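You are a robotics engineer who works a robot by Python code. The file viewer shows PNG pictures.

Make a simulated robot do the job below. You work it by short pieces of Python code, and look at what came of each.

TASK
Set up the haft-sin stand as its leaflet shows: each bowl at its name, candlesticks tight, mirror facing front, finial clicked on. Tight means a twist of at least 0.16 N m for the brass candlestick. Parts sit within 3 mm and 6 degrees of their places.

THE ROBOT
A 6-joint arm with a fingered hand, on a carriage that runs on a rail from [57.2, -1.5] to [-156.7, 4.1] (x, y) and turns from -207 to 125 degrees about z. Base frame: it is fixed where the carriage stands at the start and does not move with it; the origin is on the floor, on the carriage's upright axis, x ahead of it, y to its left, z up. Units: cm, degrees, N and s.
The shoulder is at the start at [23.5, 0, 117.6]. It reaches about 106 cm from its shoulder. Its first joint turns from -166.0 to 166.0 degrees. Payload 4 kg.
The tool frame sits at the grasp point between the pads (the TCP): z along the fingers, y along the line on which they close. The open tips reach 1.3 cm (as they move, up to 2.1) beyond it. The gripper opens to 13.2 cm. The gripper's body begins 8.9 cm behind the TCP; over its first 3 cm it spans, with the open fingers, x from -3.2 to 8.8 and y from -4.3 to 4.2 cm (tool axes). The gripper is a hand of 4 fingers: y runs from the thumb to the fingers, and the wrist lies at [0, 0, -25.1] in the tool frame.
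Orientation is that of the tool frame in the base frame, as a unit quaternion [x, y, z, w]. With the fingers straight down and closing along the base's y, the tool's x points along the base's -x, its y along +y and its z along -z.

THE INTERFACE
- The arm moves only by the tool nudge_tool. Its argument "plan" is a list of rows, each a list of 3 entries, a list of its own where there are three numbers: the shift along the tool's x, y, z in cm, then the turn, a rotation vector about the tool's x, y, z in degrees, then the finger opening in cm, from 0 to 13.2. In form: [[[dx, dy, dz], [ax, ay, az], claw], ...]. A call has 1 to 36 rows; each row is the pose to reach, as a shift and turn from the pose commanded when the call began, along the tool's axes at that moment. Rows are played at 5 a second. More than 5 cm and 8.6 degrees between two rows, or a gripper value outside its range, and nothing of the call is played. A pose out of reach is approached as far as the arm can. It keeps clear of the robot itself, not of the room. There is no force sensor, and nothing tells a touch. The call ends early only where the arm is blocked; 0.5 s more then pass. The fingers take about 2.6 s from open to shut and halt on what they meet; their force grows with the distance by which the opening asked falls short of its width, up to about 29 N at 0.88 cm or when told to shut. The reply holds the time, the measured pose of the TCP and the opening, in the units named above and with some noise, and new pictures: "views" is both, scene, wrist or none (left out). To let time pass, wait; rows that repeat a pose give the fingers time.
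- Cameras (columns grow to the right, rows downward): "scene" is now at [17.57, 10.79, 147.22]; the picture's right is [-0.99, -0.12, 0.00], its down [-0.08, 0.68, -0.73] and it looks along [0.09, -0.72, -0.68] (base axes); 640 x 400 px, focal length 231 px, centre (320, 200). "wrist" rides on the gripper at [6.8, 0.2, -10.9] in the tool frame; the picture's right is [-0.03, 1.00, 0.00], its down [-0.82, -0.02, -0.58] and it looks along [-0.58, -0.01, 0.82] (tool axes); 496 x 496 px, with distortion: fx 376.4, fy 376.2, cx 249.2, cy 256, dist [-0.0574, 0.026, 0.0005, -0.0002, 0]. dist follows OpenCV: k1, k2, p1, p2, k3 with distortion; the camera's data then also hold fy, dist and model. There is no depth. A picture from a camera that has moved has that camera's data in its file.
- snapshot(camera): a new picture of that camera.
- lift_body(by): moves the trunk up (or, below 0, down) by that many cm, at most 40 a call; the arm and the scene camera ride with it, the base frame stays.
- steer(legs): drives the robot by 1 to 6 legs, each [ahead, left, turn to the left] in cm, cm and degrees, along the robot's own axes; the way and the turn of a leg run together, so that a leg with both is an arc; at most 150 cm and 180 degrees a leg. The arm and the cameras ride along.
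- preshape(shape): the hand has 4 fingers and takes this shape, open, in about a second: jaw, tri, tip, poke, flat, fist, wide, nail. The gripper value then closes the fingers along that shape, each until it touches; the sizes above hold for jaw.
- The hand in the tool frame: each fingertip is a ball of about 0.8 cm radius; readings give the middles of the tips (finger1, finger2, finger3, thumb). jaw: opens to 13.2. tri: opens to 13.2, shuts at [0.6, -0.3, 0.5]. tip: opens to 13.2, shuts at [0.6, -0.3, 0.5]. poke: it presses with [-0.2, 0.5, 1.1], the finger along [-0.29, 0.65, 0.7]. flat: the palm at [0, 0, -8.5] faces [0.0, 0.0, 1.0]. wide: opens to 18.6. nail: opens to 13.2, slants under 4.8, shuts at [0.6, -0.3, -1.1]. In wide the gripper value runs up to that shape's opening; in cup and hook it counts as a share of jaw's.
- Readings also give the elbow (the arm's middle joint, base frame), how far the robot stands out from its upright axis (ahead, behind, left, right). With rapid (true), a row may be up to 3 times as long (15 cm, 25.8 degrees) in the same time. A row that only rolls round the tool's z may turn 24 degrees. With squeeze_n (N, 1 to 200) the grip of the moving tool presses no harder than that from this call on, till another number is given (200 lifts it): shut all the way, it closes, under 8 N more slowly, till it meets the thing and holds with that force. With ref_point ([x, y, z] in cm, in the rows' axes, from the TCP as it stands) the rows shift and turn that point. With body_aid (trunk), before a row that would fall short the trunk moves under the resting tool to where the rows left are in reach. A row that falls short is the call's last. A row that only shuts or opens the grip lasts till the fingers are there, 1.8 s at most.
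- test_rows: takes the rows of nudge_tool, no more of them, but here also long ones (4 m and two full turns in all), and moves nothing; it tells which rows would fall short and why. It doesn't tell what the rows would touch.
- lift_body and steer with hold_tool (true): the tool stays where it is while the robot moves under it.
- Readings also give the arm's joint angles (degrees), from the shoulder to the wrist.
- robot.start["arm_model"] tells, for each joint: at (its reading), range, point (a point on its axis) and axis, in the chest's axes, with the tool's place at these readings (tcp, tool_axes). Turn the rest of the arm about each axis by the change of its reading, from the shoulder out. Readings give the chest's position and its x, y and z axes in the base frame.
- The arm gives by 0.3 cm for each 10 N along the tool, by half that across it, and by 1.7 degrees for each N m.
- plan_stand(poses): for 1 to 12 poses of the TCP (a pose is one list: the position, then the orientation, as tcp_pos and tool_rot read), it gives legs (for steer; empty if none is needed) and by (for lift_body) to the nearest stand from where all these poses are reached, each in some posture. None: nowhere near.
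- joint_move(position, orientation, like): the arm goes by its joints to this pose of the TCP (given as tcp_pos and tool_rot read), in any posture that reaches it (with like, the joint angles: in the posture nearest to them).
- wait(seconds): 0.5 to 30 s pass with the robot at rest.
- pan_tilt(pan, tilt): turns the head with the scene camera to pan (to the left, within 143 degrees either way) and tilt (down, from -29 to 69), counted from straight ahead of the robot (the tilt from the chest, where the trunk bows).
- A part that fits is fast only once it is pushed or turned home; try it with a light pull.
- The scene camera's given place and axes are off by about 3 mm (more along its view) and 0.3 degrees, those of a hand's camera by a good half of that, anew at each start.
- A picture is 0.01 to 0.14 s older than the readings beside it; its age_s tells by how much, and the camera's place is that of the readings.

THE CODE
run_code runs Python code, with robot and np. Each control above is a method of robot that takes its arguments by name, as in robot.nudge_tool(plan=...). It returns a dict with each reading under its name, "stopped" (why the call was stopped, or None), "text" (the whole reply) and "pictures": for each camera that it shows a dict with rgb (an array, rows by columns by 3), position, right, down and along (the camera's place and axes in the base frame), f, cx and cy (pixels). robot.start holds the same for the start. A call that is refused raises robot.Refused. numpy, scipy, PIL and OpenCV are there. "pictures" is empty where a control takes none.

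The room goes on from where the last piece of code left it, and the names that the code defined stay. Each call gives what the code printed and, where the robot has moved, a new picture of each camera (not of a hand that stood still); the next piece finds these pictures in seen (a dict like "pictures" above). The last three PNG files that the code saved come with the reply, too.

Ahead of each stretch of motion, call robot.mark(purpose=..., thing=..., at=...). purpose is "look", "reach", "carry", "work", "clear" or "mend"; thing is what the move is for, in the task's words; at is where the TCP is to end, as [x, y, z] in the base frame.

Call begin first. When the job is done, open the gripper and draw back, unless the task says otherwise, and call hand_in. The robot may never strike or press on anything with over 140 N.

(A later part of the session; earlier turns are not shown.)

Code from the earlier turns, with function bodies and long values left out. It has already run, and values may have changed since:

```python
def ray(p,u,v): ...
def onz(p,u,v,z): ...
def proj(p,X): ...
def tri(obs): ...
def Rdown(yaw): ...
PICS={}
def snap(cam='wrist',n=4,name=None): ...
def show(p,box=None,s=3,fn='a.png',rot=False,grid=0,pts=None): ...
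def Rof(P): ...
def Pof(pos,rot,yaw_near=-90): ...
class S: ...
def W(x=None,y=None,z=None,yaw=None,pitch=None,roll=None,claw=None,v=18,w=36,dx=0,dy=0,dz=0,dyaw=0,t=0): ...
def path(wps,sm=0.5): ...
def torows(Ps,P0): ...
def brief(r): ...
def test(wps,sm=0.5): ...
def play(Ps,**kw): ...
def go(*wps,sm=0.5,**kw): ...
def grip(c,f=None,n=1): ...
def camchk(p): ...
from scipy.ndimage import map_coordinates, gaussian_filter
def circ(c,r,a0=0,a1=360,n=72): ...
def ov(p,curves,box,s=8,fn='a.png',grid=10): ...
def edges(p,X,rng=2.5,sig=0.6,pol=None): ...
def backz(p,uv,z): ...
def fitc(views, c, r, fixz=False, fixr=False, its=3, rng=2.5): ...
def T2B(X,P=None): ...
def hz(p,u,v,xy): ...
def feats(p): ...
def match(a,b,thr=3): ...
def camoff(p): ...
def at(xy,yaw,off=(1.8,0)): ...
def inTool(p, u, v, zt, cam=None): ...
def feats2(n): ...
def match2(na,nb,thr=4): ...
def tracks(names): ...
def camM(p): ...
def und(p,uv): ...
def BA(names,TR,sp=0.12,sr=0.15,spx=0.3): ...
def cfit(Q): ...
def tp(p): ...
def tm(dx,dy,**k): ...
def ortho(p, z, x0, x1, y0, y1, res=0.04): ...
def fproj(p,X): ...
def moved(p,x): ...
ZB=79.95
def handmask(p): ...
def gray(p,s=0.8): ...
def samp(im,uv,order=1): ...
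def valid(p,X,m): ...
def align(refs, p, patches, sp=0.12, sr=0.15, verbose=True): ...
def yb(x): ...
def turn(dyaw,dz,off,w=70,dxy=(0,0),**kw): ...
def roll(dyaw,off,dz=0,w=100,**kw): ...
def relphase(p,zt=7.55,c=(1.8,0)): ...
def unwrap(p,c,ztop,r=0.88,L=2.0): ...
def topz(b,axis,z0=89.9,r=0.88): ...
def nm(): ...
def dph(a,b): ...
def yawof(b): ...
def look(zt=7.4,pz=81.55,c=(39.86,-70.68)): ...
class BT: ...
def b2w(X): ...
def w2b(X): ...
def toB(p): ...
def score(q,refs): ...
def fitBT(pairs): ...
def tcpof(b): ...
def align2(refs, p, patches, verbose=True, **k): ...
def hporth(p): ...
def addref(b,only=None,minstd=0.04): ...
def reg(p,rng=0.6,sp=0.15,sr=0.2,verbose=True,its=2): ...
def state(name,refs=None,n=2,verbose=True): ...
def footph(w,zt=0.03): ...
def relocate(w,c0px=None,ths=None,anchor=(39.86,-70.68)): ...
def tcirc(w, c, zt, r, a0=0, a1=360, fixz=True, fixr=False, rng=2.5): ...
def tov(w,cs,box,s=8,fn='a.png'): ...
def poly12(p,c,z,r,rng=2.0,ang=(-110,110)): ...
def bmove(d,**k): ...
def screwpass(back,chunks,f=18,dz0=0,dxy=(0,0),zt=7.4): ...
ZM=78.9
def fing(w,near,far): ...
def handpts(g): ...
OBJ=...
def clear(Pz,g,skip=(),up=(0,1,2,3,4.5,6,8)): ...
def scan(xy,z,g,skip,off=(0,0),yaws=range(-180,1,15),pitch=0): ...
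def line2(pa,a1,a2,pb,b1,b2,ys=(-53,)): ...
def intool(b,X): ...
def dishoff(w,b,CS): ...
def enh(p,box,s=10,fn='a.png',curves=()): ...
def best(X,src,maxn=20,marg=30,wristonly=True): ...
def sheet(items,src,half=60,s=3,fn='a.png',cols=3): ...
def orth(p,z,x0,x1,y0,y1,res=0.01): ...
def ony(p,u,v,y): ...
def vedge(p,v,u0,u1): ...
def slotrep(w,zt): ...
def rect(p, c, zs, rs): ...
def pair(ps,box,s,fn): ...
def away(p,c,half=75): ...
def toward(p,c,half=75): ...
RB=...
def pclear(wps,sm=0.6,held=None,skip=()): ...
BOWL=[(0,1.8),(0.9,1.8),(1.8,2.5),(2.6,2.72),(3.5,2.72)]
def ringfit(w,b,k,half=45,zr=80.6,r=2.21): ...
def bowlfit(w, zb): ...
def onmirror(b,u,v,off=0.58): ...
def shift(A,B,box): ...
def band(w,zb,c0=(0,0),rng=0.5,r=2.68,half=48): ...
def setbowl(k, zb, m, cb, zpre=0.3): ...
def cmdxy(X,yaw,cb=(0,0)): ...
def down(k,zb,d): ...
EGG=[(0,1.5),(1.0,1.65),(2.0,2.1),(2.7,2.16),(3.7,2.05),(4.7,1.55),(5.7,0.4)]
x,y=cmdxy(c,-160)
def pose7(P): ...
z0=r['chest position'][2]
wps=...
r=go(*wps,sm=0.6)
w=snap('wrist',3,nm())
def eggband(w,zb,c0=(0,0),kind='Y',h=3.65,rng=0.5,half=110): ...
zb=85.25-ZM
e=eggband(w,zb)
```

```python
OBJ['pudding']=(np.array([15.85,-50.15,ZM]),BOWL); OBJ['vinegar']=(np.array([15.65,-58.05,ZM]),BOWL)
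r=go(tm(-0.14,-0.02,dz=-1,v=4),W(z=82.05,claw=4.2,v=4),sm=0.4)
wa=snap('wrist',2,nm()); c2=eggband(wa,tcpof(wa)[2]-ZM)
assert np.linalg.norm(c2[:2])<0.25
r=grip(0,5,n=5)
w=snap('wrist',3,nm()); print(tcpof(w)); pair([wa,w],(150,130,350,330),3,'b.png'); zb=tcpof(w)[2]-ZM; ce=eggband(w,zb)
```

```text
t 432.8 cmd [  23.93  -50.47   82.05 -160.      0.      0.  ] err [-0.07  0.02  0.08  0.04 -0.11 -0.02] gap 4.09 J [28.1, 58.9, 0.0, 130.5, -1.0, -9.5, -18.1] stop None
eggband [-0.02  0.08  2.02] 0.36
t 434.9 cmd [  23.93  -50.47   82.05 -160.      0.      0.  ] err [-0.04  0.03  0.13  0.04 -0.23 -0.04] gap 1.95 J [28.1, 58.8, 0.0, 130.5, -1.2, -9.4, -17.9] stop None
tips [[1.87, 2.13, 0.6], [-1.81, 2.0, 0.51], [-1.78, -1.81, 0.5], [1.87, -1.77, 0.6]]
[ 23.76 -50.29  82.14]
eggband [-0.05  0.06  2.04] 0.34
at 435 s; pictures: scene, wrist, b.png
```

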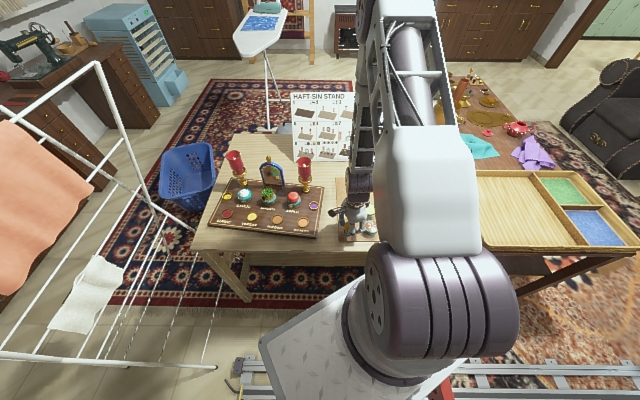

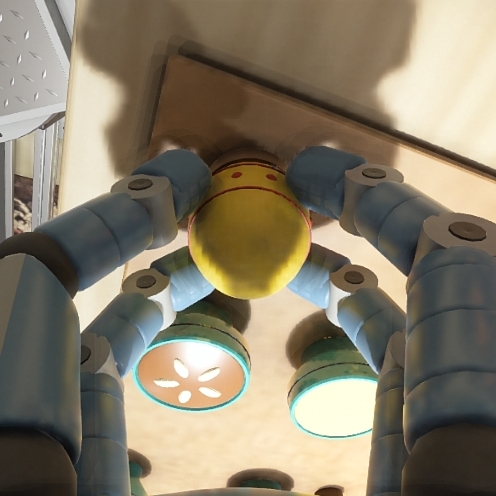

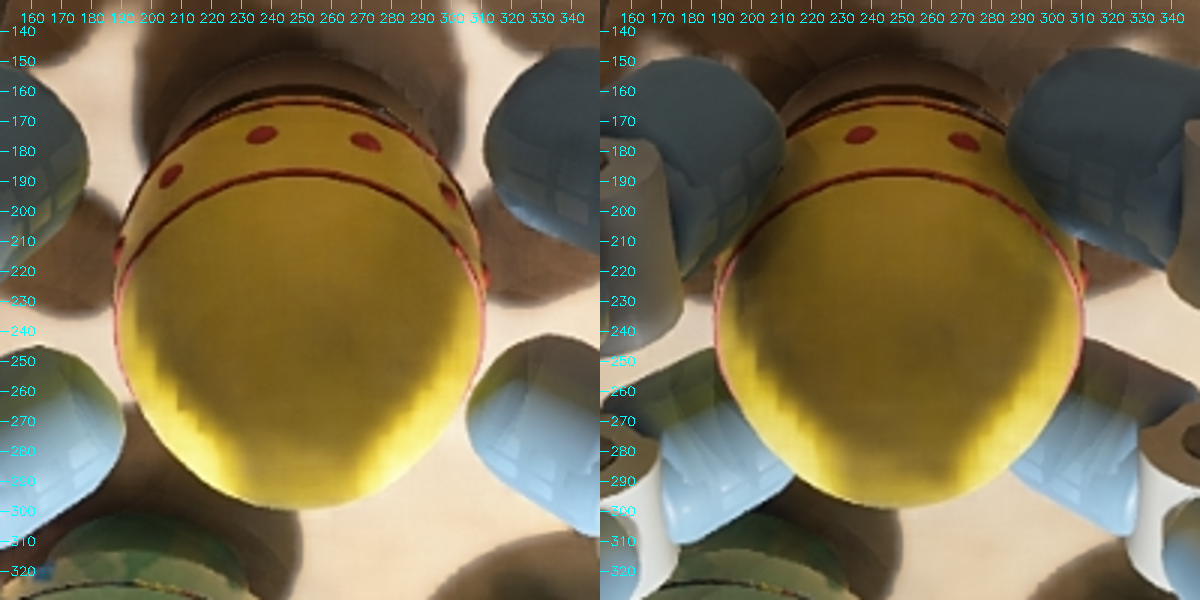

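```python
OBJ['eggYh']=(OBJ.pop('eggY')[0],[(0,1.93),(1.2,1.93)]); zb=3.25
c=b2w([*RB['eggY'],ZB]); x,y=cmdxy(c,-158,ce[:2]); print(c,x,y)
wps=[W(dz=2.5,v=6),W(x=28,y=-51,z=88.5,v=13),W(x=55,y=-54.5,z=91,v=19),W(x=x-2,y=y+7,z=91,yaw=-158,v=18),W(x=x+0.2,y=y+0.5,z=88.5,v=11),W(x=x,y=y,z=85.0,v=5)]
assert pclear(wps,0.7,(EGG,zb),skip=('eggYh',))>0.7
test(wps,0.7)
robot.mark(purpose='carry',thing='yellow egg',at=[x,y,83.2])
r=go(*wps,sm=0.7)
w,b,tcp=state(nm(),n=4); show(w,None,2,'a.png',grid=50); print(r['fingertips'])
m=ringfit(w,b,'eggY',45,81.2,1.93); ce=eggband(w,zb); tov(w,[[m[0],m[1],tcp[2]-81.2,1.93]],(170,110,330,310),5,'b.png')
```

```text
[ 72.7  -66.41  79.95] 72.8395995653897 -66.47374357139377
hand (1.53, 'CS2', [72.8, -66.5, 85.0, -158.0]) held (3.22, 'pudding', [23.9, -50.5, 82.5, -160.0])
27 every row is in reach
fingertips at the last pose, as now bent (base frame): [[75.2, -67.8, 84.4], [71.8, -69.0, 84.5], [70.4, -65.5, 84.5], [73.8, -64.1, 84.4]]
t 440.7 cmd [  72.84  -66.47   85.   -158.      0.      0.  ] err [-0.22  0.05 -0.13 -0.1   0.    0.  ] gap 1.95 J [-14.4, 75.4, 0.0, 58.5, 0.0, 46.0, 21.7] stop None
reg [ 0.11  0.16  0.15  0.04 -0.    0.  ] n 6 inl 6 sd [0.05 0.07 0.07 0.18 0.18 0.19]
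w228 tcp(board) [ 71.67 -64.31  85.09] world minus cmd [-0.13  0.29  0.09]
[[1.74, 2.01, 0.53], [-1.8, 1.92, 0.6], [-1.78, -1.64, 0.43], [1.87, -1.77, 0.6]]
circle [ 0.01  0.03 -3.89  1.93] mad 0.015 n [67]
ring by reg [-0.1   0.2   3.89] direct [ 0.01 -0.03  3.89  1.93]
eggband [-0.04  0.06  2.02] 0.34
at 441 s; pictures: scene, wrist, a.png, b.png
```

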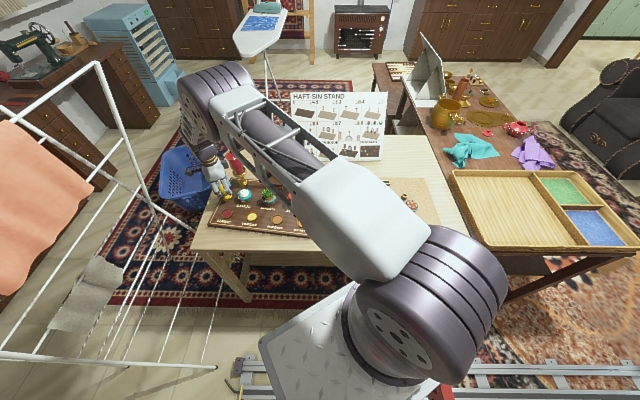

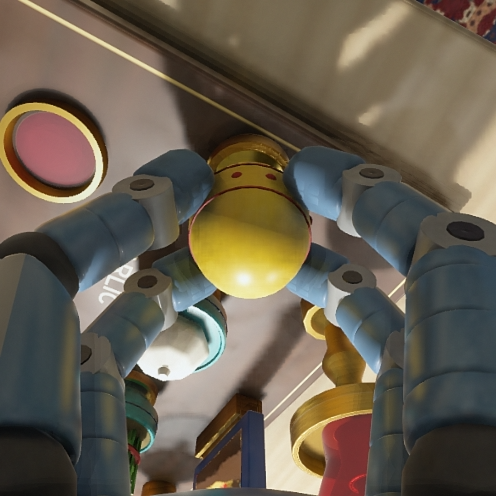

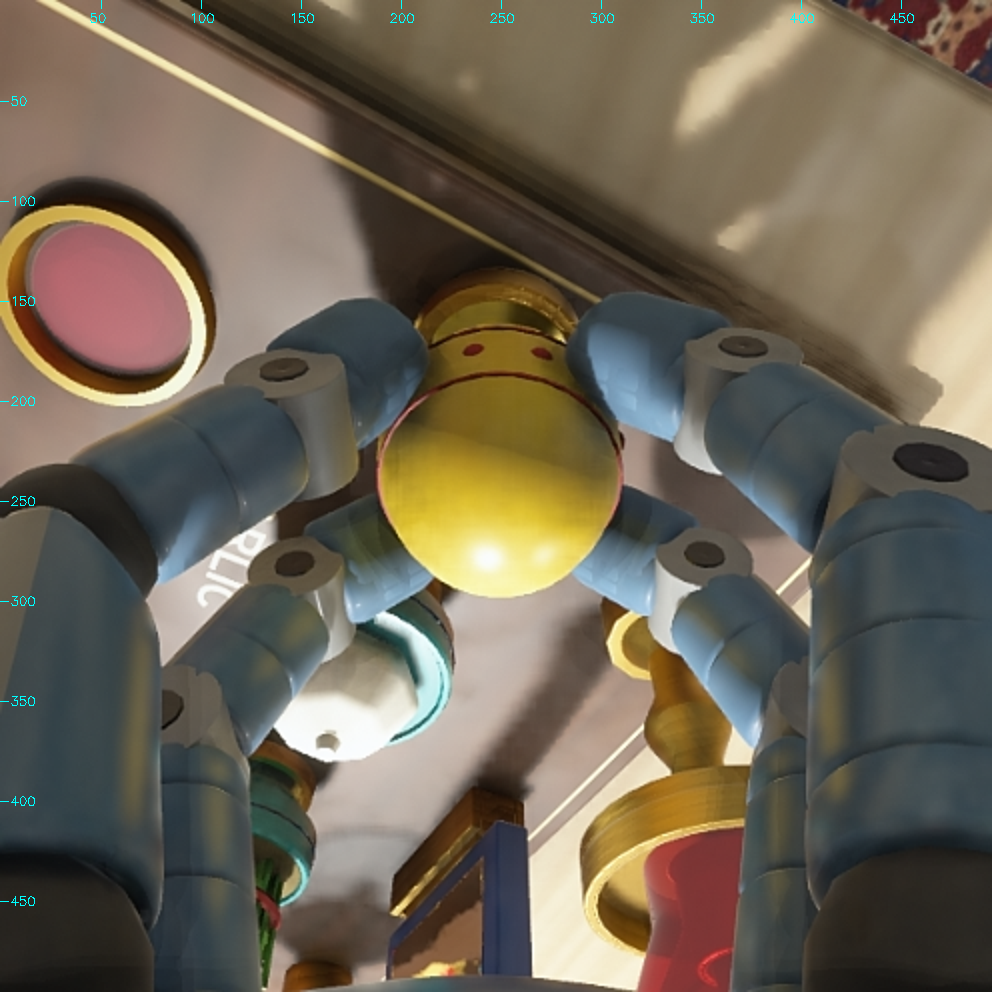

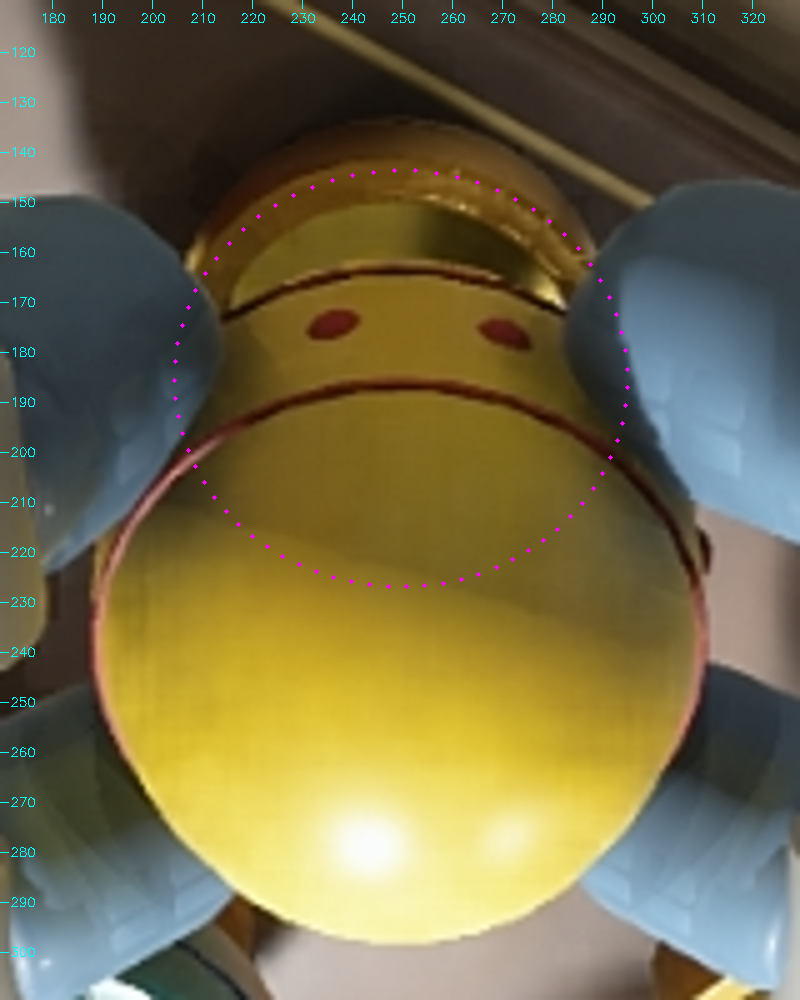

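```python
r=go(W(z=83.1,v=1.8),sm=0.4)
w,b,tcp=state(nm(),n=3); ce=eggband(w,zb); print(r['fingertips']); pair([PICS['w227'],w],(170,130,330,310),4,'b.png')
```

```text
t 442.6 cmd [  72.84  -66.47   83.1  -158.      0.      0.  ] err [-0.23  0.02  0.02 -0.1  -0.11 -0.02] gap 1.94 J [-14.4, 77.6, 0.0, 56.8, 0.0, 45.6, 21.6] stop None
reg [-0.    0.07  0.17 -0.01  0.05  0.02] n 7 inl 7 sd [0.05 0.07 0.07 0.18 0.17 0.18]
w229 tcp(board) [ 71.7  -64.33  83.31] world minus cmd [-0.1   0.26  0.21]
eggband [-0.04 -0.03  2.02] 0.32
[[1.87, 1.94, 0.43], [-1.8, 1.92, 0.6], [-1.77, -1.8, 0.53], [1.87, -1.77, 0.6]]
at 443 s; pictures: scene, wrist, b.png
```

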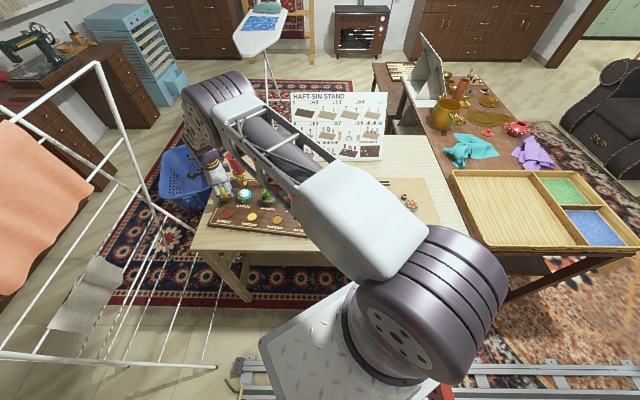

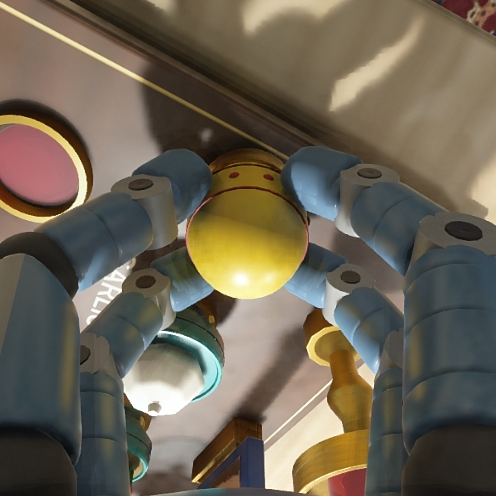

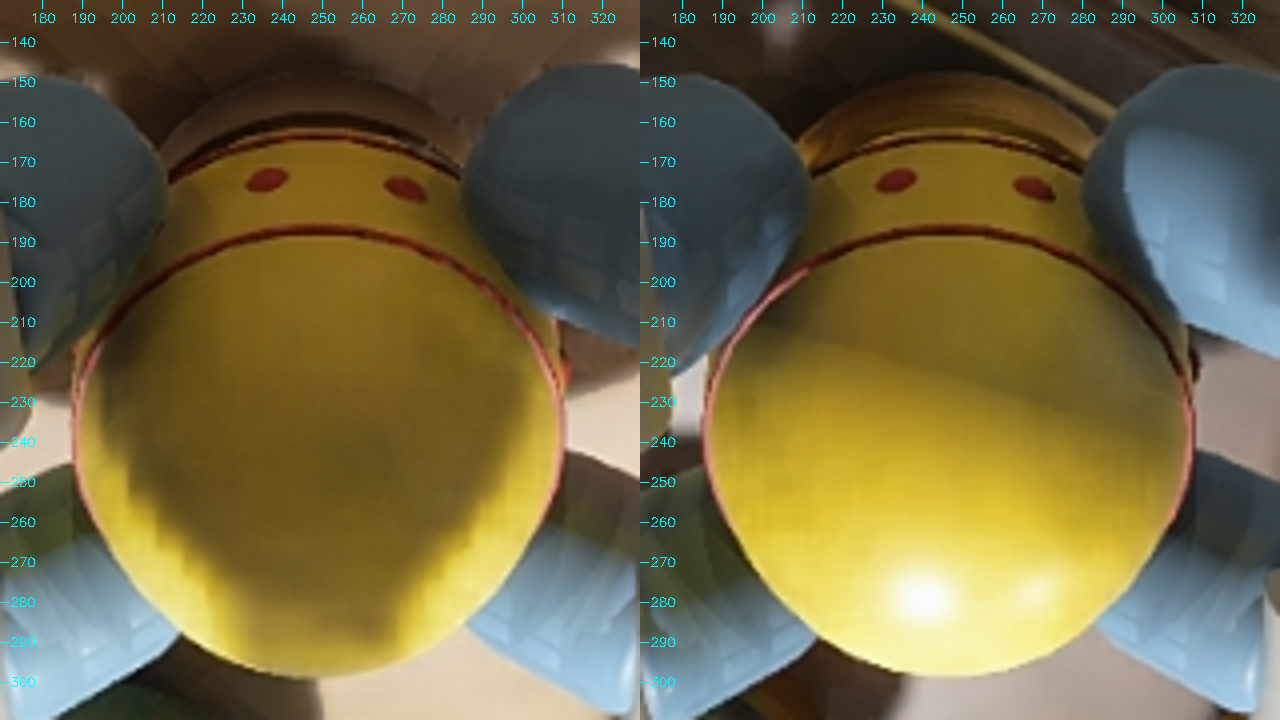

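```python
OBJ['eggY']=(b2w([*RB['eggY'],ZB]),[(0,1.93),(1.2,1.93)]+EGG[2:])
robot.mark(purpose='clear',thing='yellow egg',at=[72.8,-66.5,88])
r=go(W(dz=0.1,claw=4.3,t=0.7),sm=0.1)
OBJ['eggP']=(np.array([-16.9,-43.85,78.25]),EGG); x,y=cmdxy(OBJ['eggP'][0],-150)
wps=[W(z=88,v=10),W(x=70,y=-59,z=91,v=16),W(x=50,y=-53,z=92,v=21),W(x=10,y=-50,z=91,v=22),W(x=x+3,y=y-1,z=89,yaw=-150,claw=4.8,v=21),W(x=x,y=y,z=86.5,v=8)]
assert pclear(wps,0.6)>0.2
pclear(wps,0.6,skip=('eggY',)); test(wps+[W(z=81.3)],0.6)
robot.mark(purpose='reach',thing='purple egg',at=[x,y,81.4])
r=go(*wps,sm=0.6)
w=snap('wrist',3,nm()); show(w,None,2,'a.png',grid=50); print(tcpof(w)); show(w,(170,90,330,250),6,'b.png',grid=10)
s=snap('scene',4); show(s,(205,140,345,245),7,'c.png',grid=10)
```

```text
t 445.2 cmd [  72.84  -66.47   83.2  -158.      0.      0.  ] err [-0.24 -0.03  0.08 -0.1   0.    0.  ] gap 4.28 J [-14.4, 77.5, 0.0, 56.8, 0.0, 45.6, 21.6] stop None
hand (0.21, 'eggY', [72.8, -66.5, 83.2, -158.0]) held (9, None, None)
hand (1.53, 'CS2', [72.8, -66.5, 83.6, -158.0]) held (9, None, None)
32 every row is in reach
fingertips at the last pose, as now bent (base frame): [[-13.8, -45.7, 80.7], [-17.0, -47.4, 80.8], [-19.9, -42.4, 80.7], [-16.7, -40.5, 80.8]]
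t 451.7 cmd [ -16.78  -43.99   86.5  -150.      0.      0.  ] err [-0.08  0.07  0.18 -0.2  -0.16 -0.28] gap 4.75 J [82.7, 55.3, 0.0, 111.2, 0.8, 13.8, -84.1] stop None
[-16.82 -43.79  86.61]
at 452 s; pictures: scene, wrist, a.png, b.png, c.png
```

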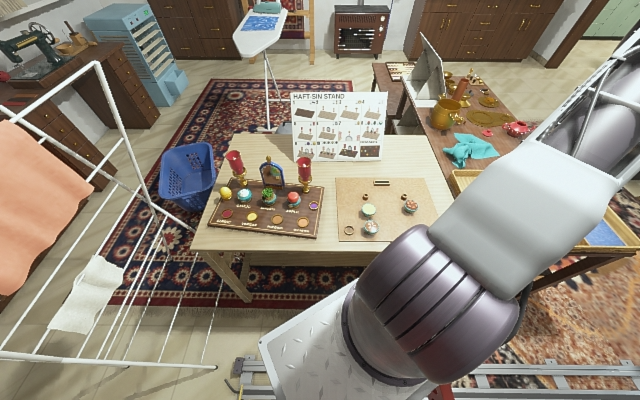

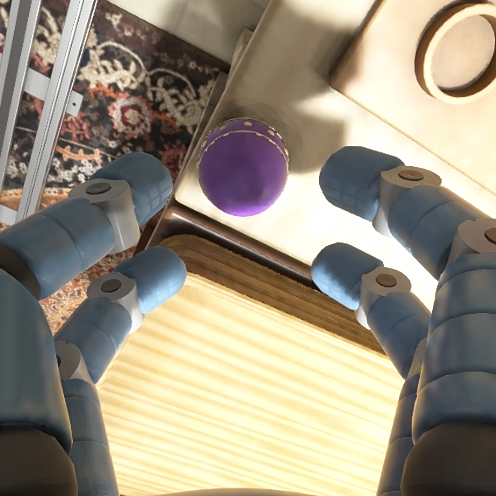

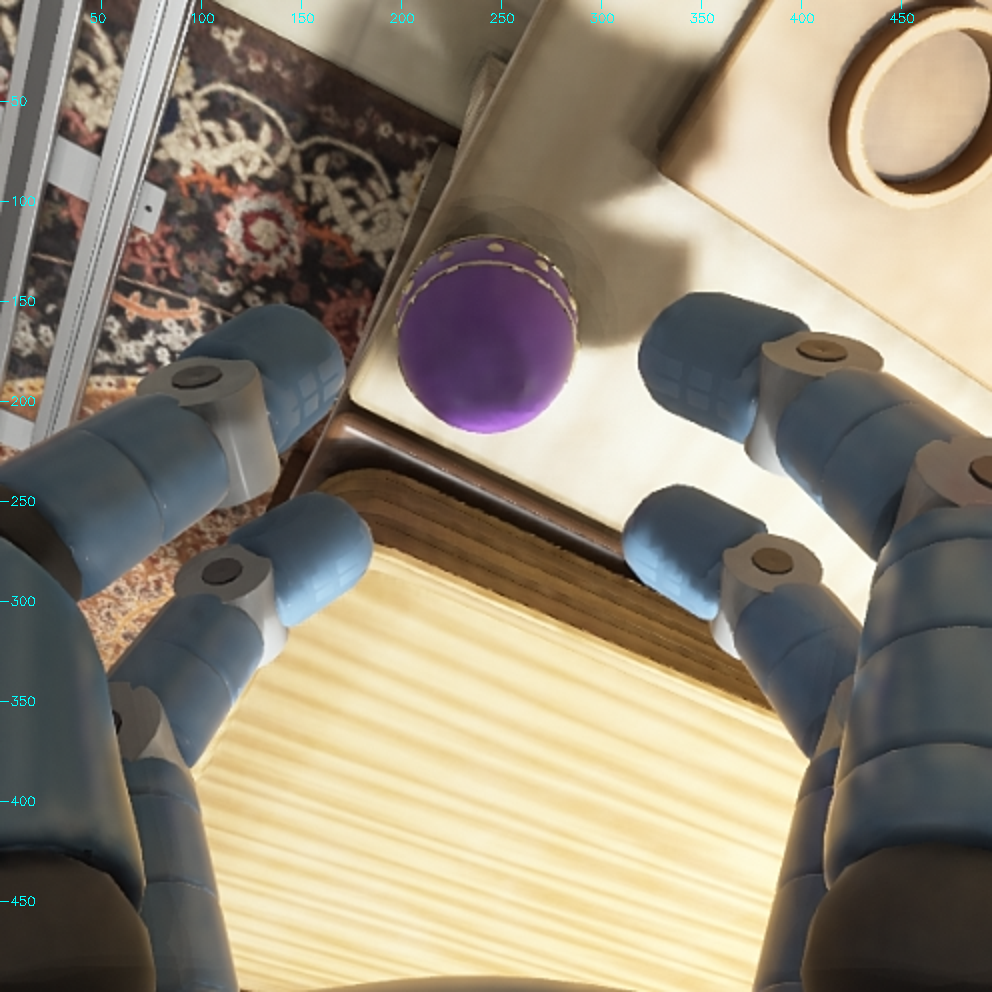

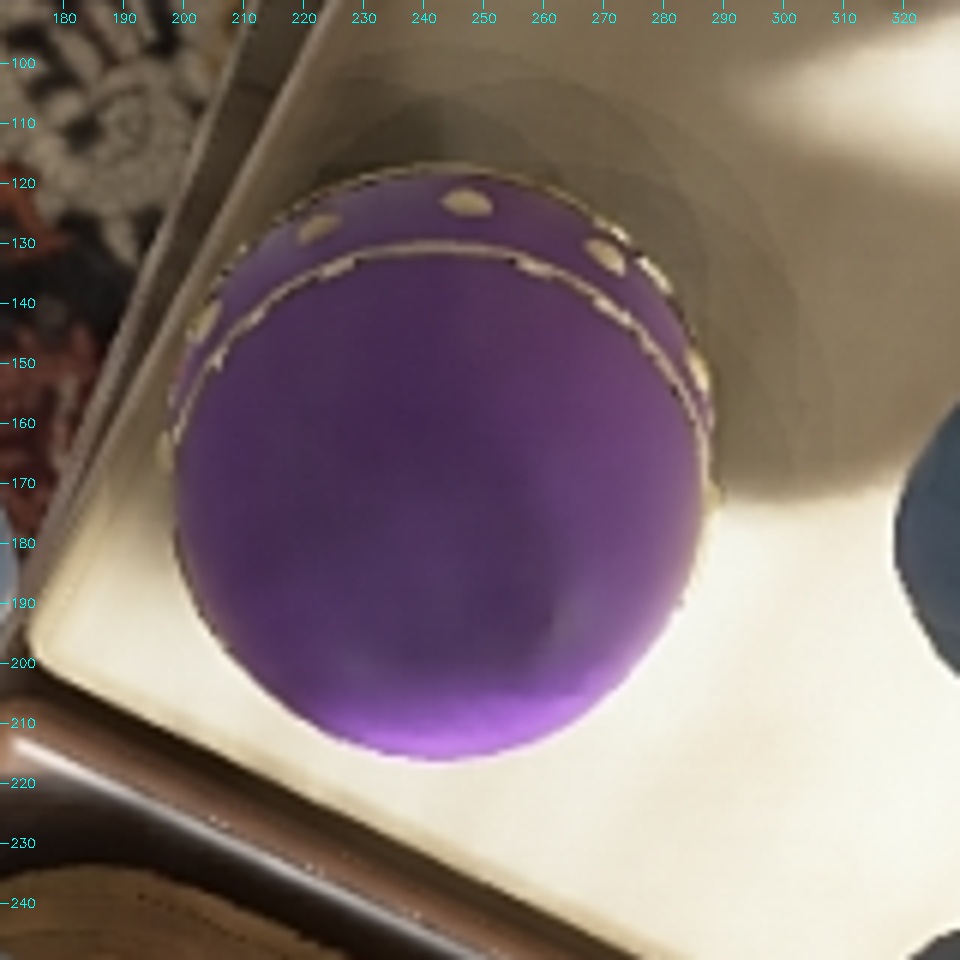

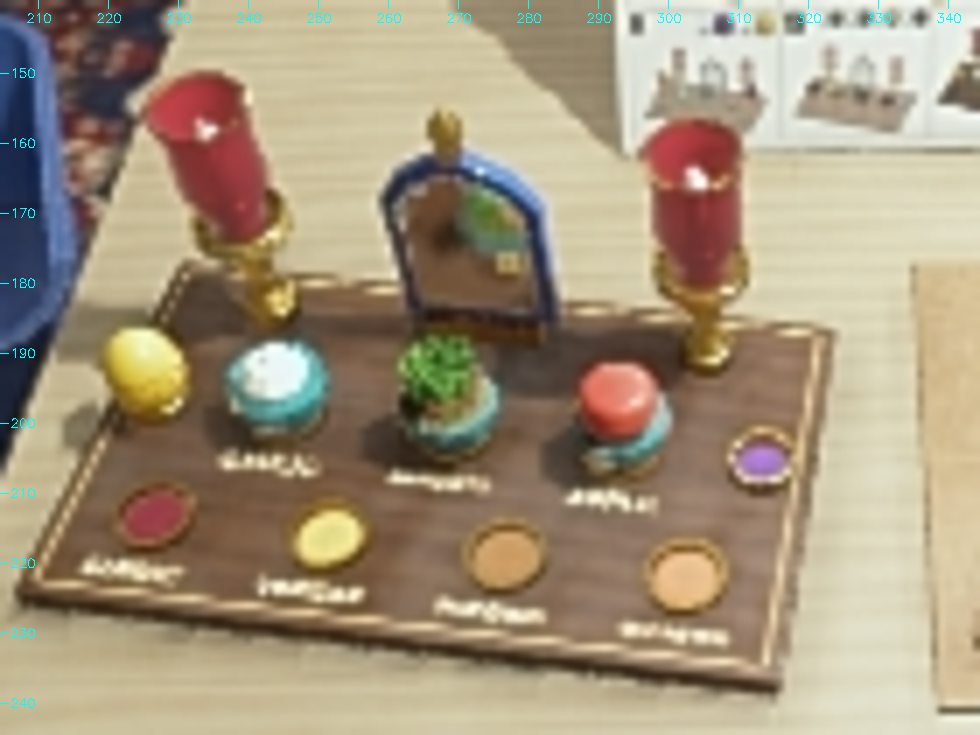

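```python
zb=86.63-78.25; e=eggband(w,zb,(0.2,-0.2),'P',half=80)
tov(w,[[e[0],e[1],zb-3.65,e[2]],[e[0],e[1],zb-2.0,2.1]],(170,90,330,250),5,'b.png')
for z in (80,81,82): print(z,[inTool(w,u,v,86.63-z).round(1).tolist() for u,v in [(185,258),(240,280),(300,305)]])
print([inTool(w,u,v,86.63-78.4).round(1).tolist() for u,v in [(190,235),(245,255),(300,280)]])
show(w,(130,190,400,380),4,'a.png',grid=10)
```

```text
eggband [ 0.16 -0.22  1.99] 0.46
80 [[-5.6, -3.8, 6.6], [-7.3, -0.7, 6.6], [-9.4, 3.0, 6.6]]
81 [[-4.9, -3.5, 5.6], [-6.5, -0.6, 5.6], [-8.5, 2.9, 5.6]]
82 [[-4.2, -3.3, 4.6], [-5.7, -0.6, 4.6], [-7.5, 2.7, 4.6]]
[[-5.0, -3.6, 8.2], [-6.6, -0.4, 8.2], [-8.7, 3.2, 8.2]]
at 452 s; pictures: b.png, a.png
```

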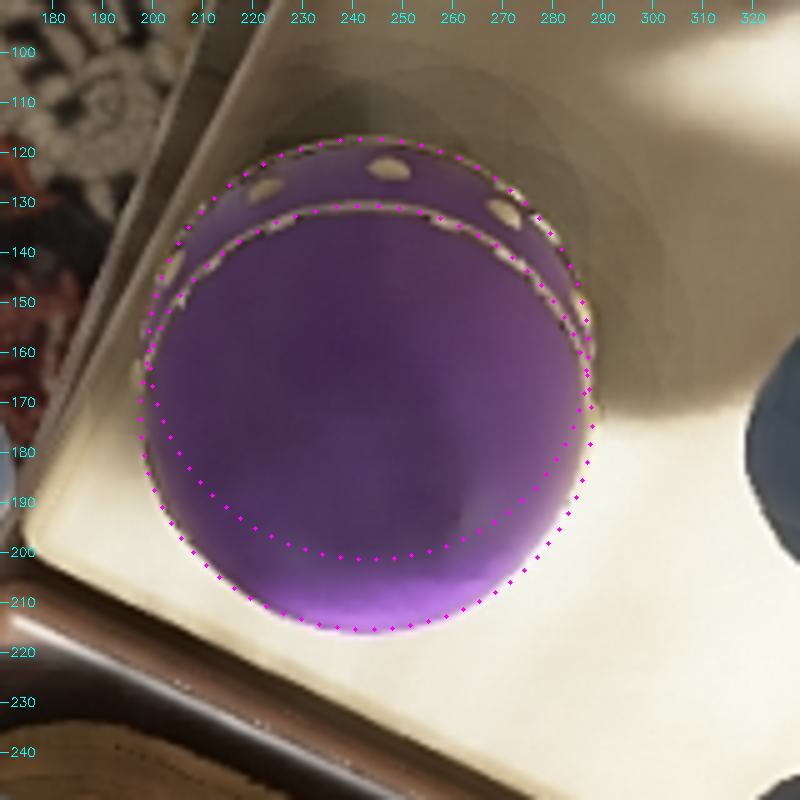

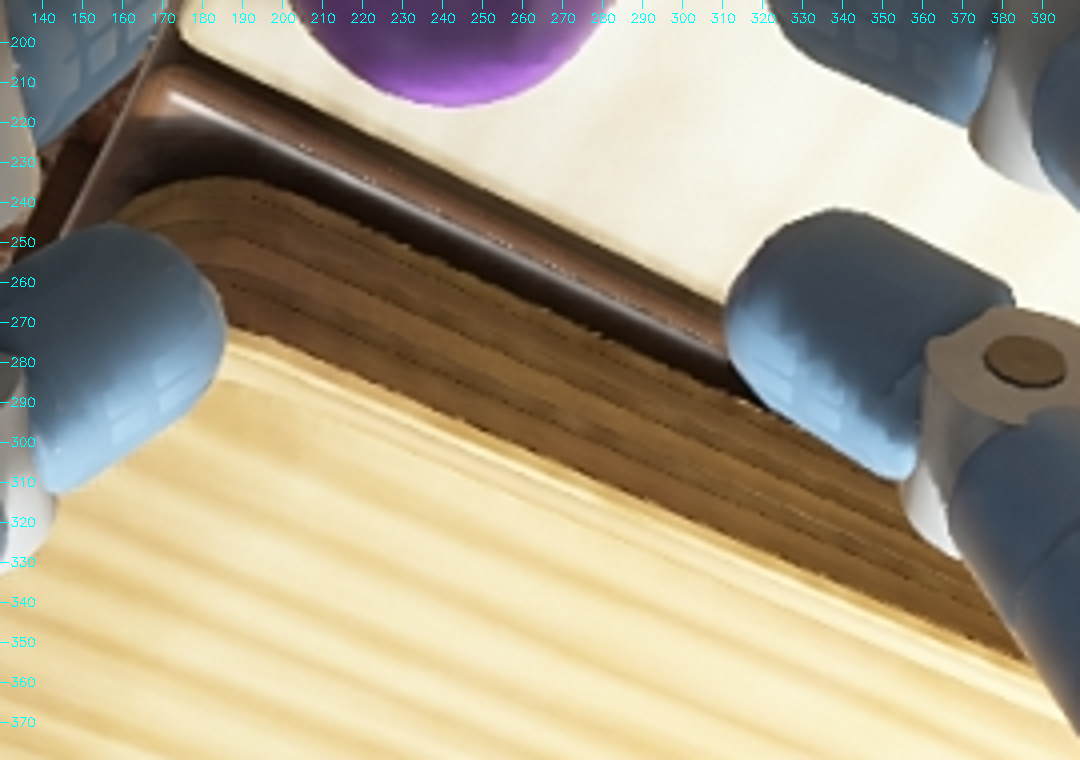

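```python
r=go(tm(e[0]-0.02,e[1]-0.06,dz=-1.8,v=5),W(z=81.45,claw=4.2,v=4.5),sm=0.4)
wa=snap('wrist',3,nm()); print(tcpof(wa)); c2=eggband(wa,tcpof(wa)[2]-78.25,(0,0),'P',half=80); zb=tcpof(wa)[2]-78.25
tov(wa,[[c2[0],c2[1],zb-3.65,c2[2]],[c2[0],c2[1],zb-2.0,2.1]],(150,130,350,330),4,'b.png')
```

```text
t 453.8 cmd [ -16.8   -43.68   81.45 -150.      0.      0.  ] err [-0.06 -0.04 -0.02 -0.2  -0.19 -0.17] gap 4.11 J [82.9, 61.9, 0.0, 108.3, 0.9, 10.0, -84.5] stop None
[-16.97 -43.39  81.5 ]
eggband [0.08 0.12 1.99] 0.39
at 454 s; pictures: scene, wrist, b.png
```

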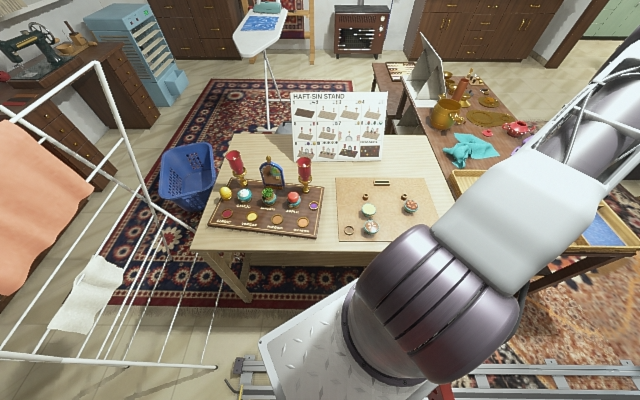

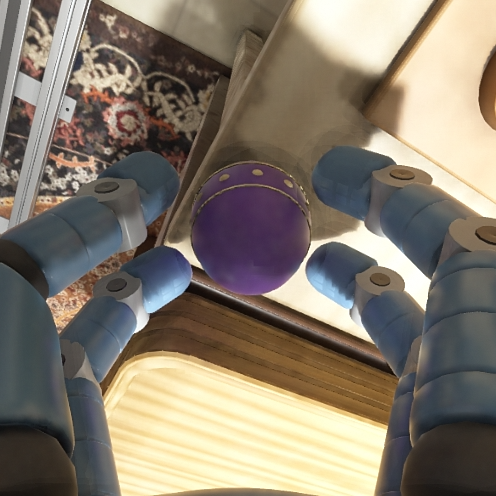

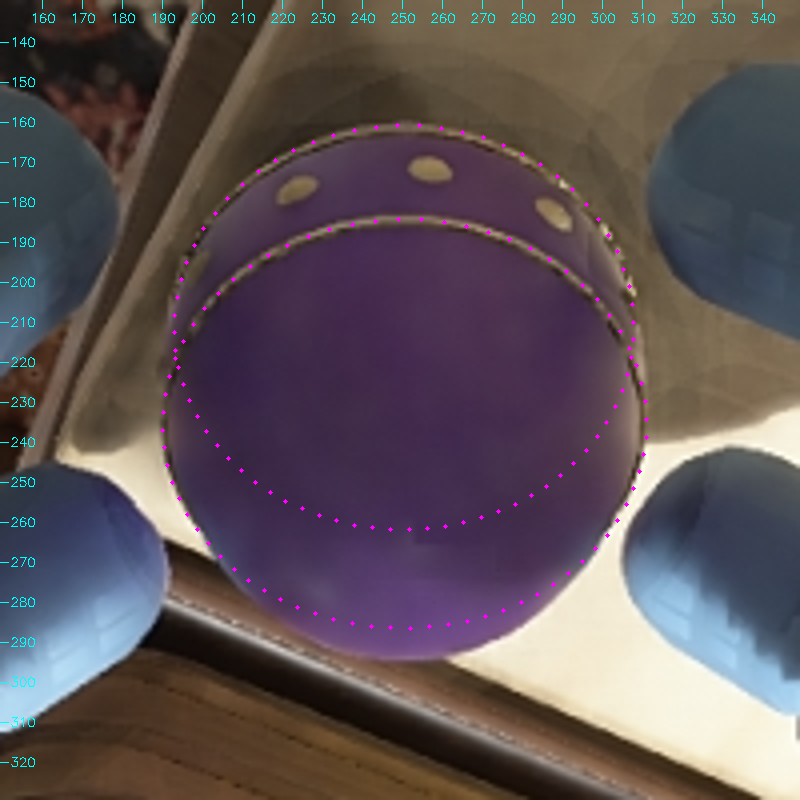

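```python
d=Rof(S.P).apply([0.05,0.06,0]); P1=S.P+np.r_[d,0,0,0]
r=play(np.array([np.r_[P1,3.7]]+[np.r_[P1,0]]*5),squeeze_n=5); print(r['fingertips'])
w=snap('wrist',3,nm()); print(tcpof(w)); pair([wa,w],(150,130,350,330),3,'b.png'); ce=eggband(w,zb,(0,0),'P',half=80)
c=b2w([*RB['eggP'],ZB]); scan(c,83.2,4.2,('eggP',),yaws=range(-112,-20,4))
```

```text
t 455.9 cmd [ -16.72  -43.71   81.45 -150.      0.      0.  ] err [-0.12  0.04  0.   -0.2  -0.19 -0.17] gap 2.1 J [82.8, 61.8, 0.0, 108.4, 0.8, 9.9, -84.3] stop None
[[1.83, 1.85, 0.49], [-1.77, 1.84, 0.44], [-1.8, -1.87, 0.5], [1.96, -1.69, 0.5]]
[-16.79 -43.39  81.59]
eggband [-0.04 -0.03  2.04] 0.33
-112 (0.27, 'apple'); -108 (0.4, 'apple'); -104 (0.58, 'apple'); -100 (0.8, 'apple'); -96 (0.81, 'apple'); -92 (0.59, 'apple'); -88 (0.41, 'apple'); -84 (0.27, 'apple'); -80 (0.18, 'apple'); -76 (0.15, 'apple'); -72 (0.18, 'apple'); -68 (0.26, 'apple'); -64 (0.32, 'apple'); -60 (0.4, 'apple'); -56 (0.52, 'apple'); -52 (0.66, 'apple'); -48 (0.84, 'apple'); -44 (1.04, 'apple'); -40 (1.25, 'apple'); -36 (1.18, 'CS1'); -32 (1.02, 'CS1'); -28 (0.89, 'CS1'); -24 (0.77, 'CS1');
at 456 s; pictures: scene, wrist, b.png
```

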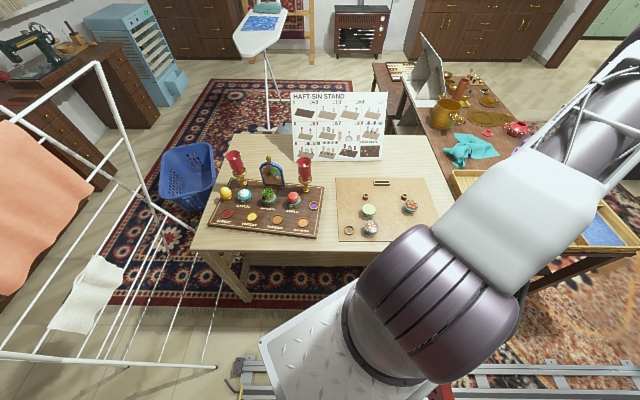

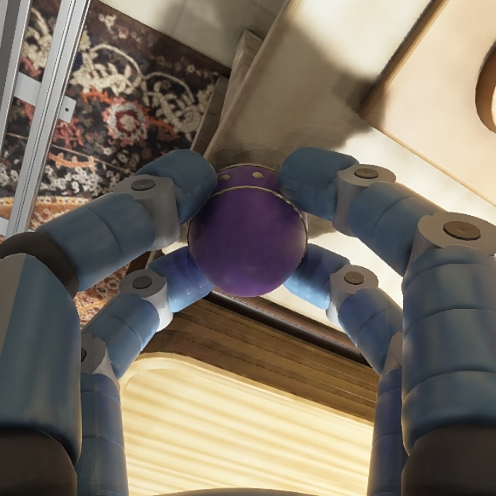

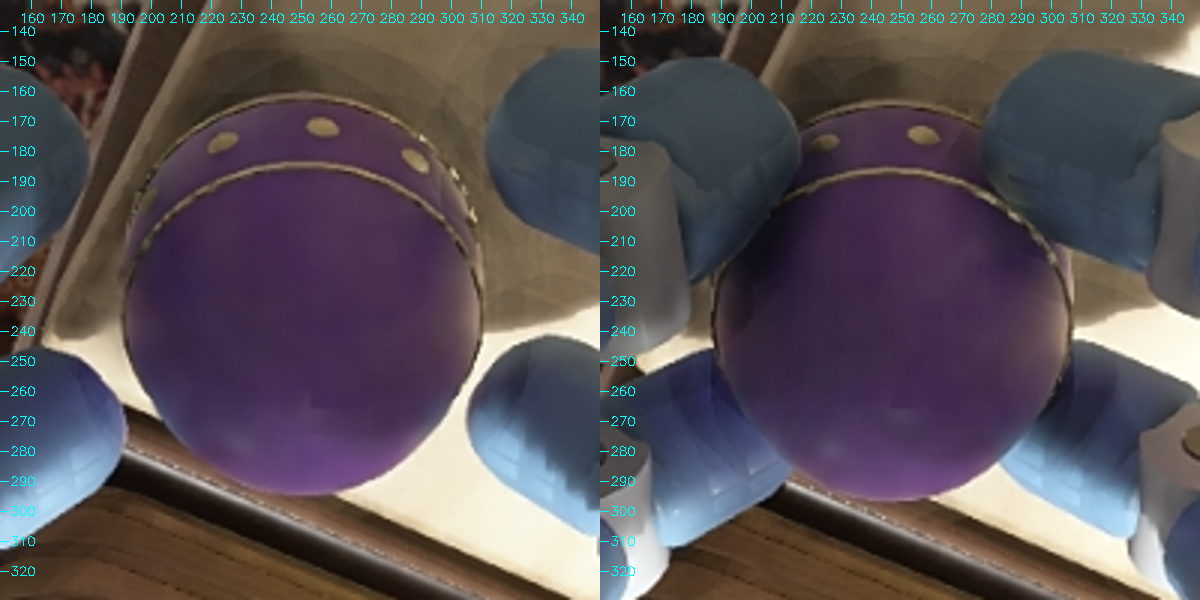

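```python
OBJ.pop('eggP'); zb=3.28
x,y=cmdxy(c,-98,ce[:2]); print(c,x,y)
wps=[W(dz=2.5,v=6),W(x=-14,y=-45,z=87.5,v=12),W(x=-6,y=-49,z=89.5,yaw=-143,v=17),W(x=x-5,y=y+2.5,z=90,yaw=-100,v=19),W(x=x-0.3,y=y+0.3,z=88,yaw=-98,v=11),W(x=x,y=y,z=85.0,v=5)]
assert pclear(wps,0.7,(EGG,zb))>0.7
test(wps,0.7)
robot.mark(purpose='carry',thing='purple egg',at=[x,y,83.2])
r=go(*wps,sm=0.7)
w,b,tcp=state(nm(),n=4); show(w,None,2,'a.png',grid=50); print(r['fingertips'])
m=ringfit(w,b,'eggP',45,81.2,1.93); ce=eggband(w,zb,(0,0),'P',half=80); tov(w,[[m[0],m[1],tcp[2]-81.2,1.93]],(170,110,330,310),5,'b.png')
```

```text
[ 37.21 -61.23  79.95] 37.363980992800855 -61.33520365175792
hand (1.2, 'CS1', [37.4, -61.3, 85.0, -98.0]) held (2.89, 'apple', [37.4, -61.3, 85.0, -98.0])
27 every row is in reach
fingertips at the last pose, as now bent (base frame): [[39.3, -59.8, 84.5], [38.9, -63.4, 84.5], [35.1, -62.9, 84.5], [35.8, -59.2, 84.5]]
t 461.6 cmd [ 37.36 -61.34  85.   -98.     0.     0.  ] err [-0.19 -0.04 -0.01  0.13  0.16 -0.01] gap 1.98 J [12.4, 57.0, 0.0, 111.5, -0.6, 11.2, -64.7] stop None
reg [ 0.12 -0.04 -0.    0.01 -0.05  0.01] n 8 inl 8 sd [0.06 0.04 0.06 0.17 0.16 0.17]
w233 tcp(board) [ 35.9  -63.06  84.95] world minus cmd [-0.12 -0.   -0.05]
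[[1.83, 1.85, 0.49], [-1.77, 1.84, 0.44], [-1.8, -1.87, 0.5], [1.76, -1.74, 0.49]]
circle [ 0.24  0.12 -3.75  1.93] mad 0.008 n [72]
ring by reg [ 0.12 -0.05  3.75] direct [ 0.24 -0.12  3.75  1.93]
eggband [-0.04  0.04  2.01] 0.46
at 462 s; pictures: scene, wrist, a.png, b.png
```

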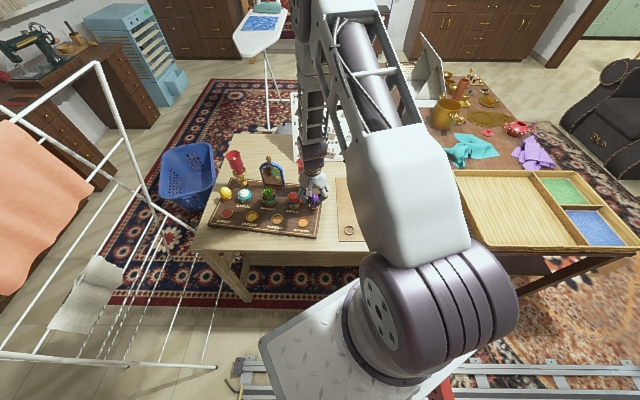

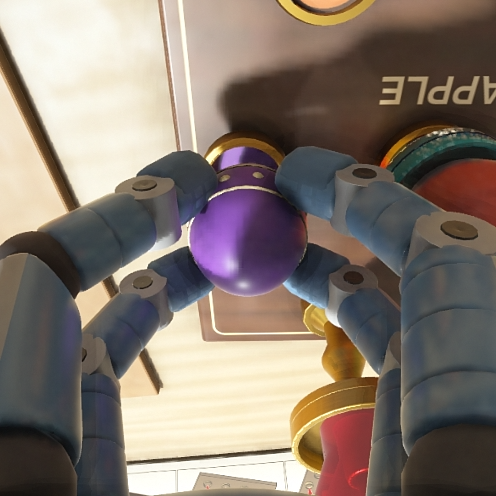

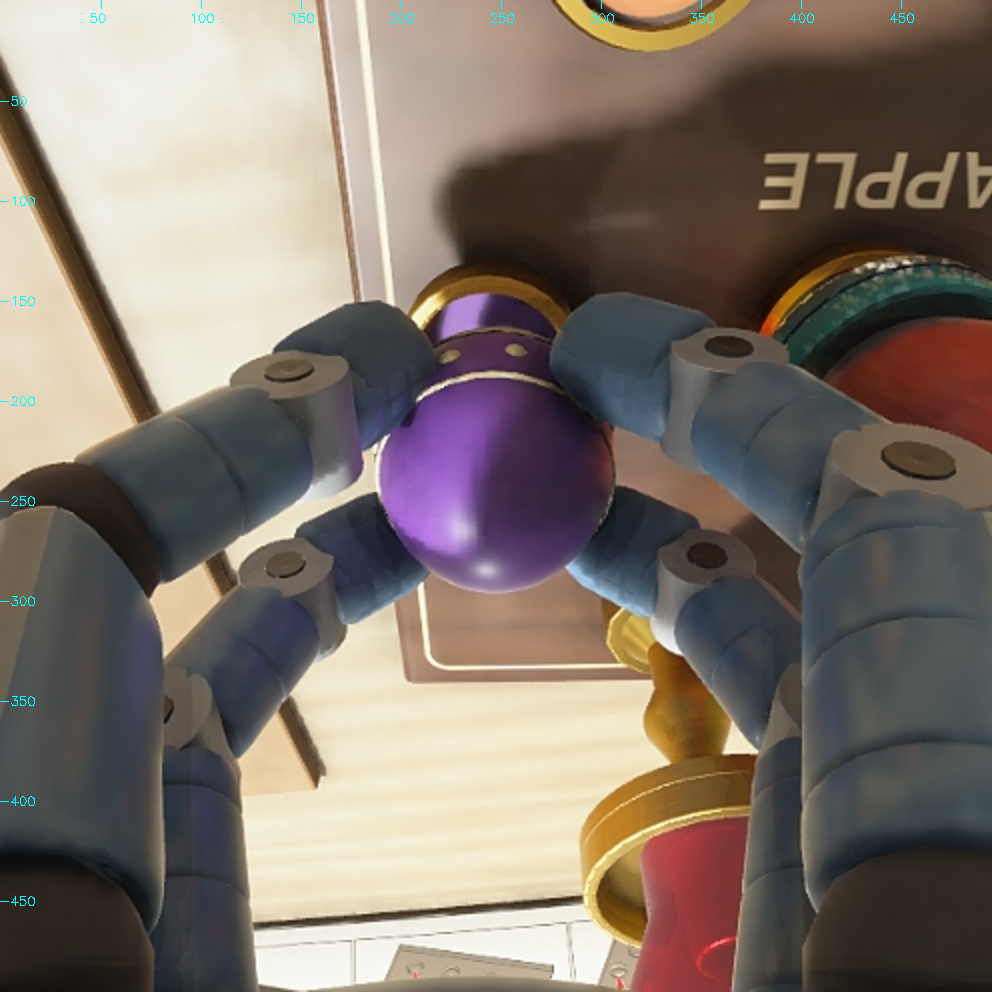

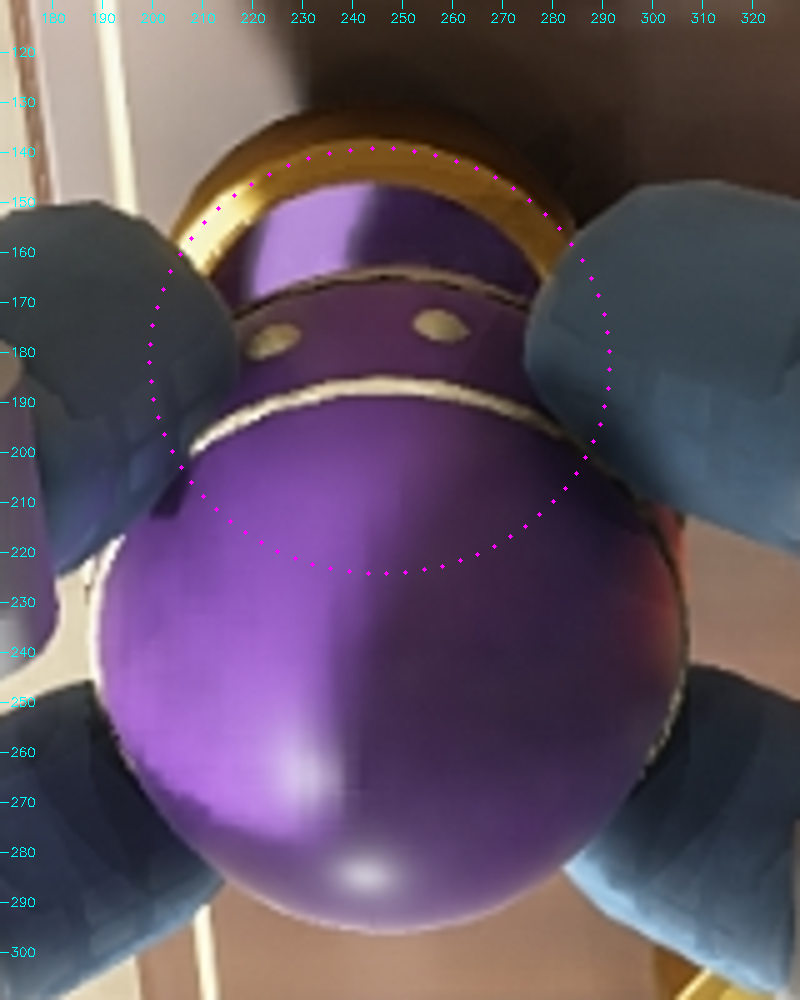

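```python
r=go(tm(0.13,-0.09,dz=-0.5,v=2),W(z=83.1,v=1.8),sm=0.4)
w,b,tcp=state(nm(),n=3); ce=eggband(w,zb,(0,0),'P',half=80); print(r['fingertips']); pair([PICS['w229'],w],(170,130,330,310),4,'b.png')
```

```text
t 463.7 cmd [ 37.29 -61.19  83.1  -98.     0.     0.  ] err [-0.3  -0.02  0.28  0.13  0.09  0.08] gap 2.02 J [12.4, 59.1, 0.0, 110.9, -0.7, 9.9, -64.6] stop None
reg [ 0.09  0.01  0.13  0.21 -0.15 -0.43] n 8 inl 8 sd [0.06 0.04 0.05 0.16 0.18 0.1 ]
w234 tcp(board) [ 35.69 -62.71  83.42] world minus cmd [-0.22  0.22  0.32]
eggband [-0.05 -0.04  2.02] 0.55
[[1.77, 1.66, 0.54], [-1.76, 1.9, 0.36], [-1.8, -1.87, 0.5], [1.76, -1.74, 0.49]]
at 464 s; pictures: scene, wrist, b.png
```

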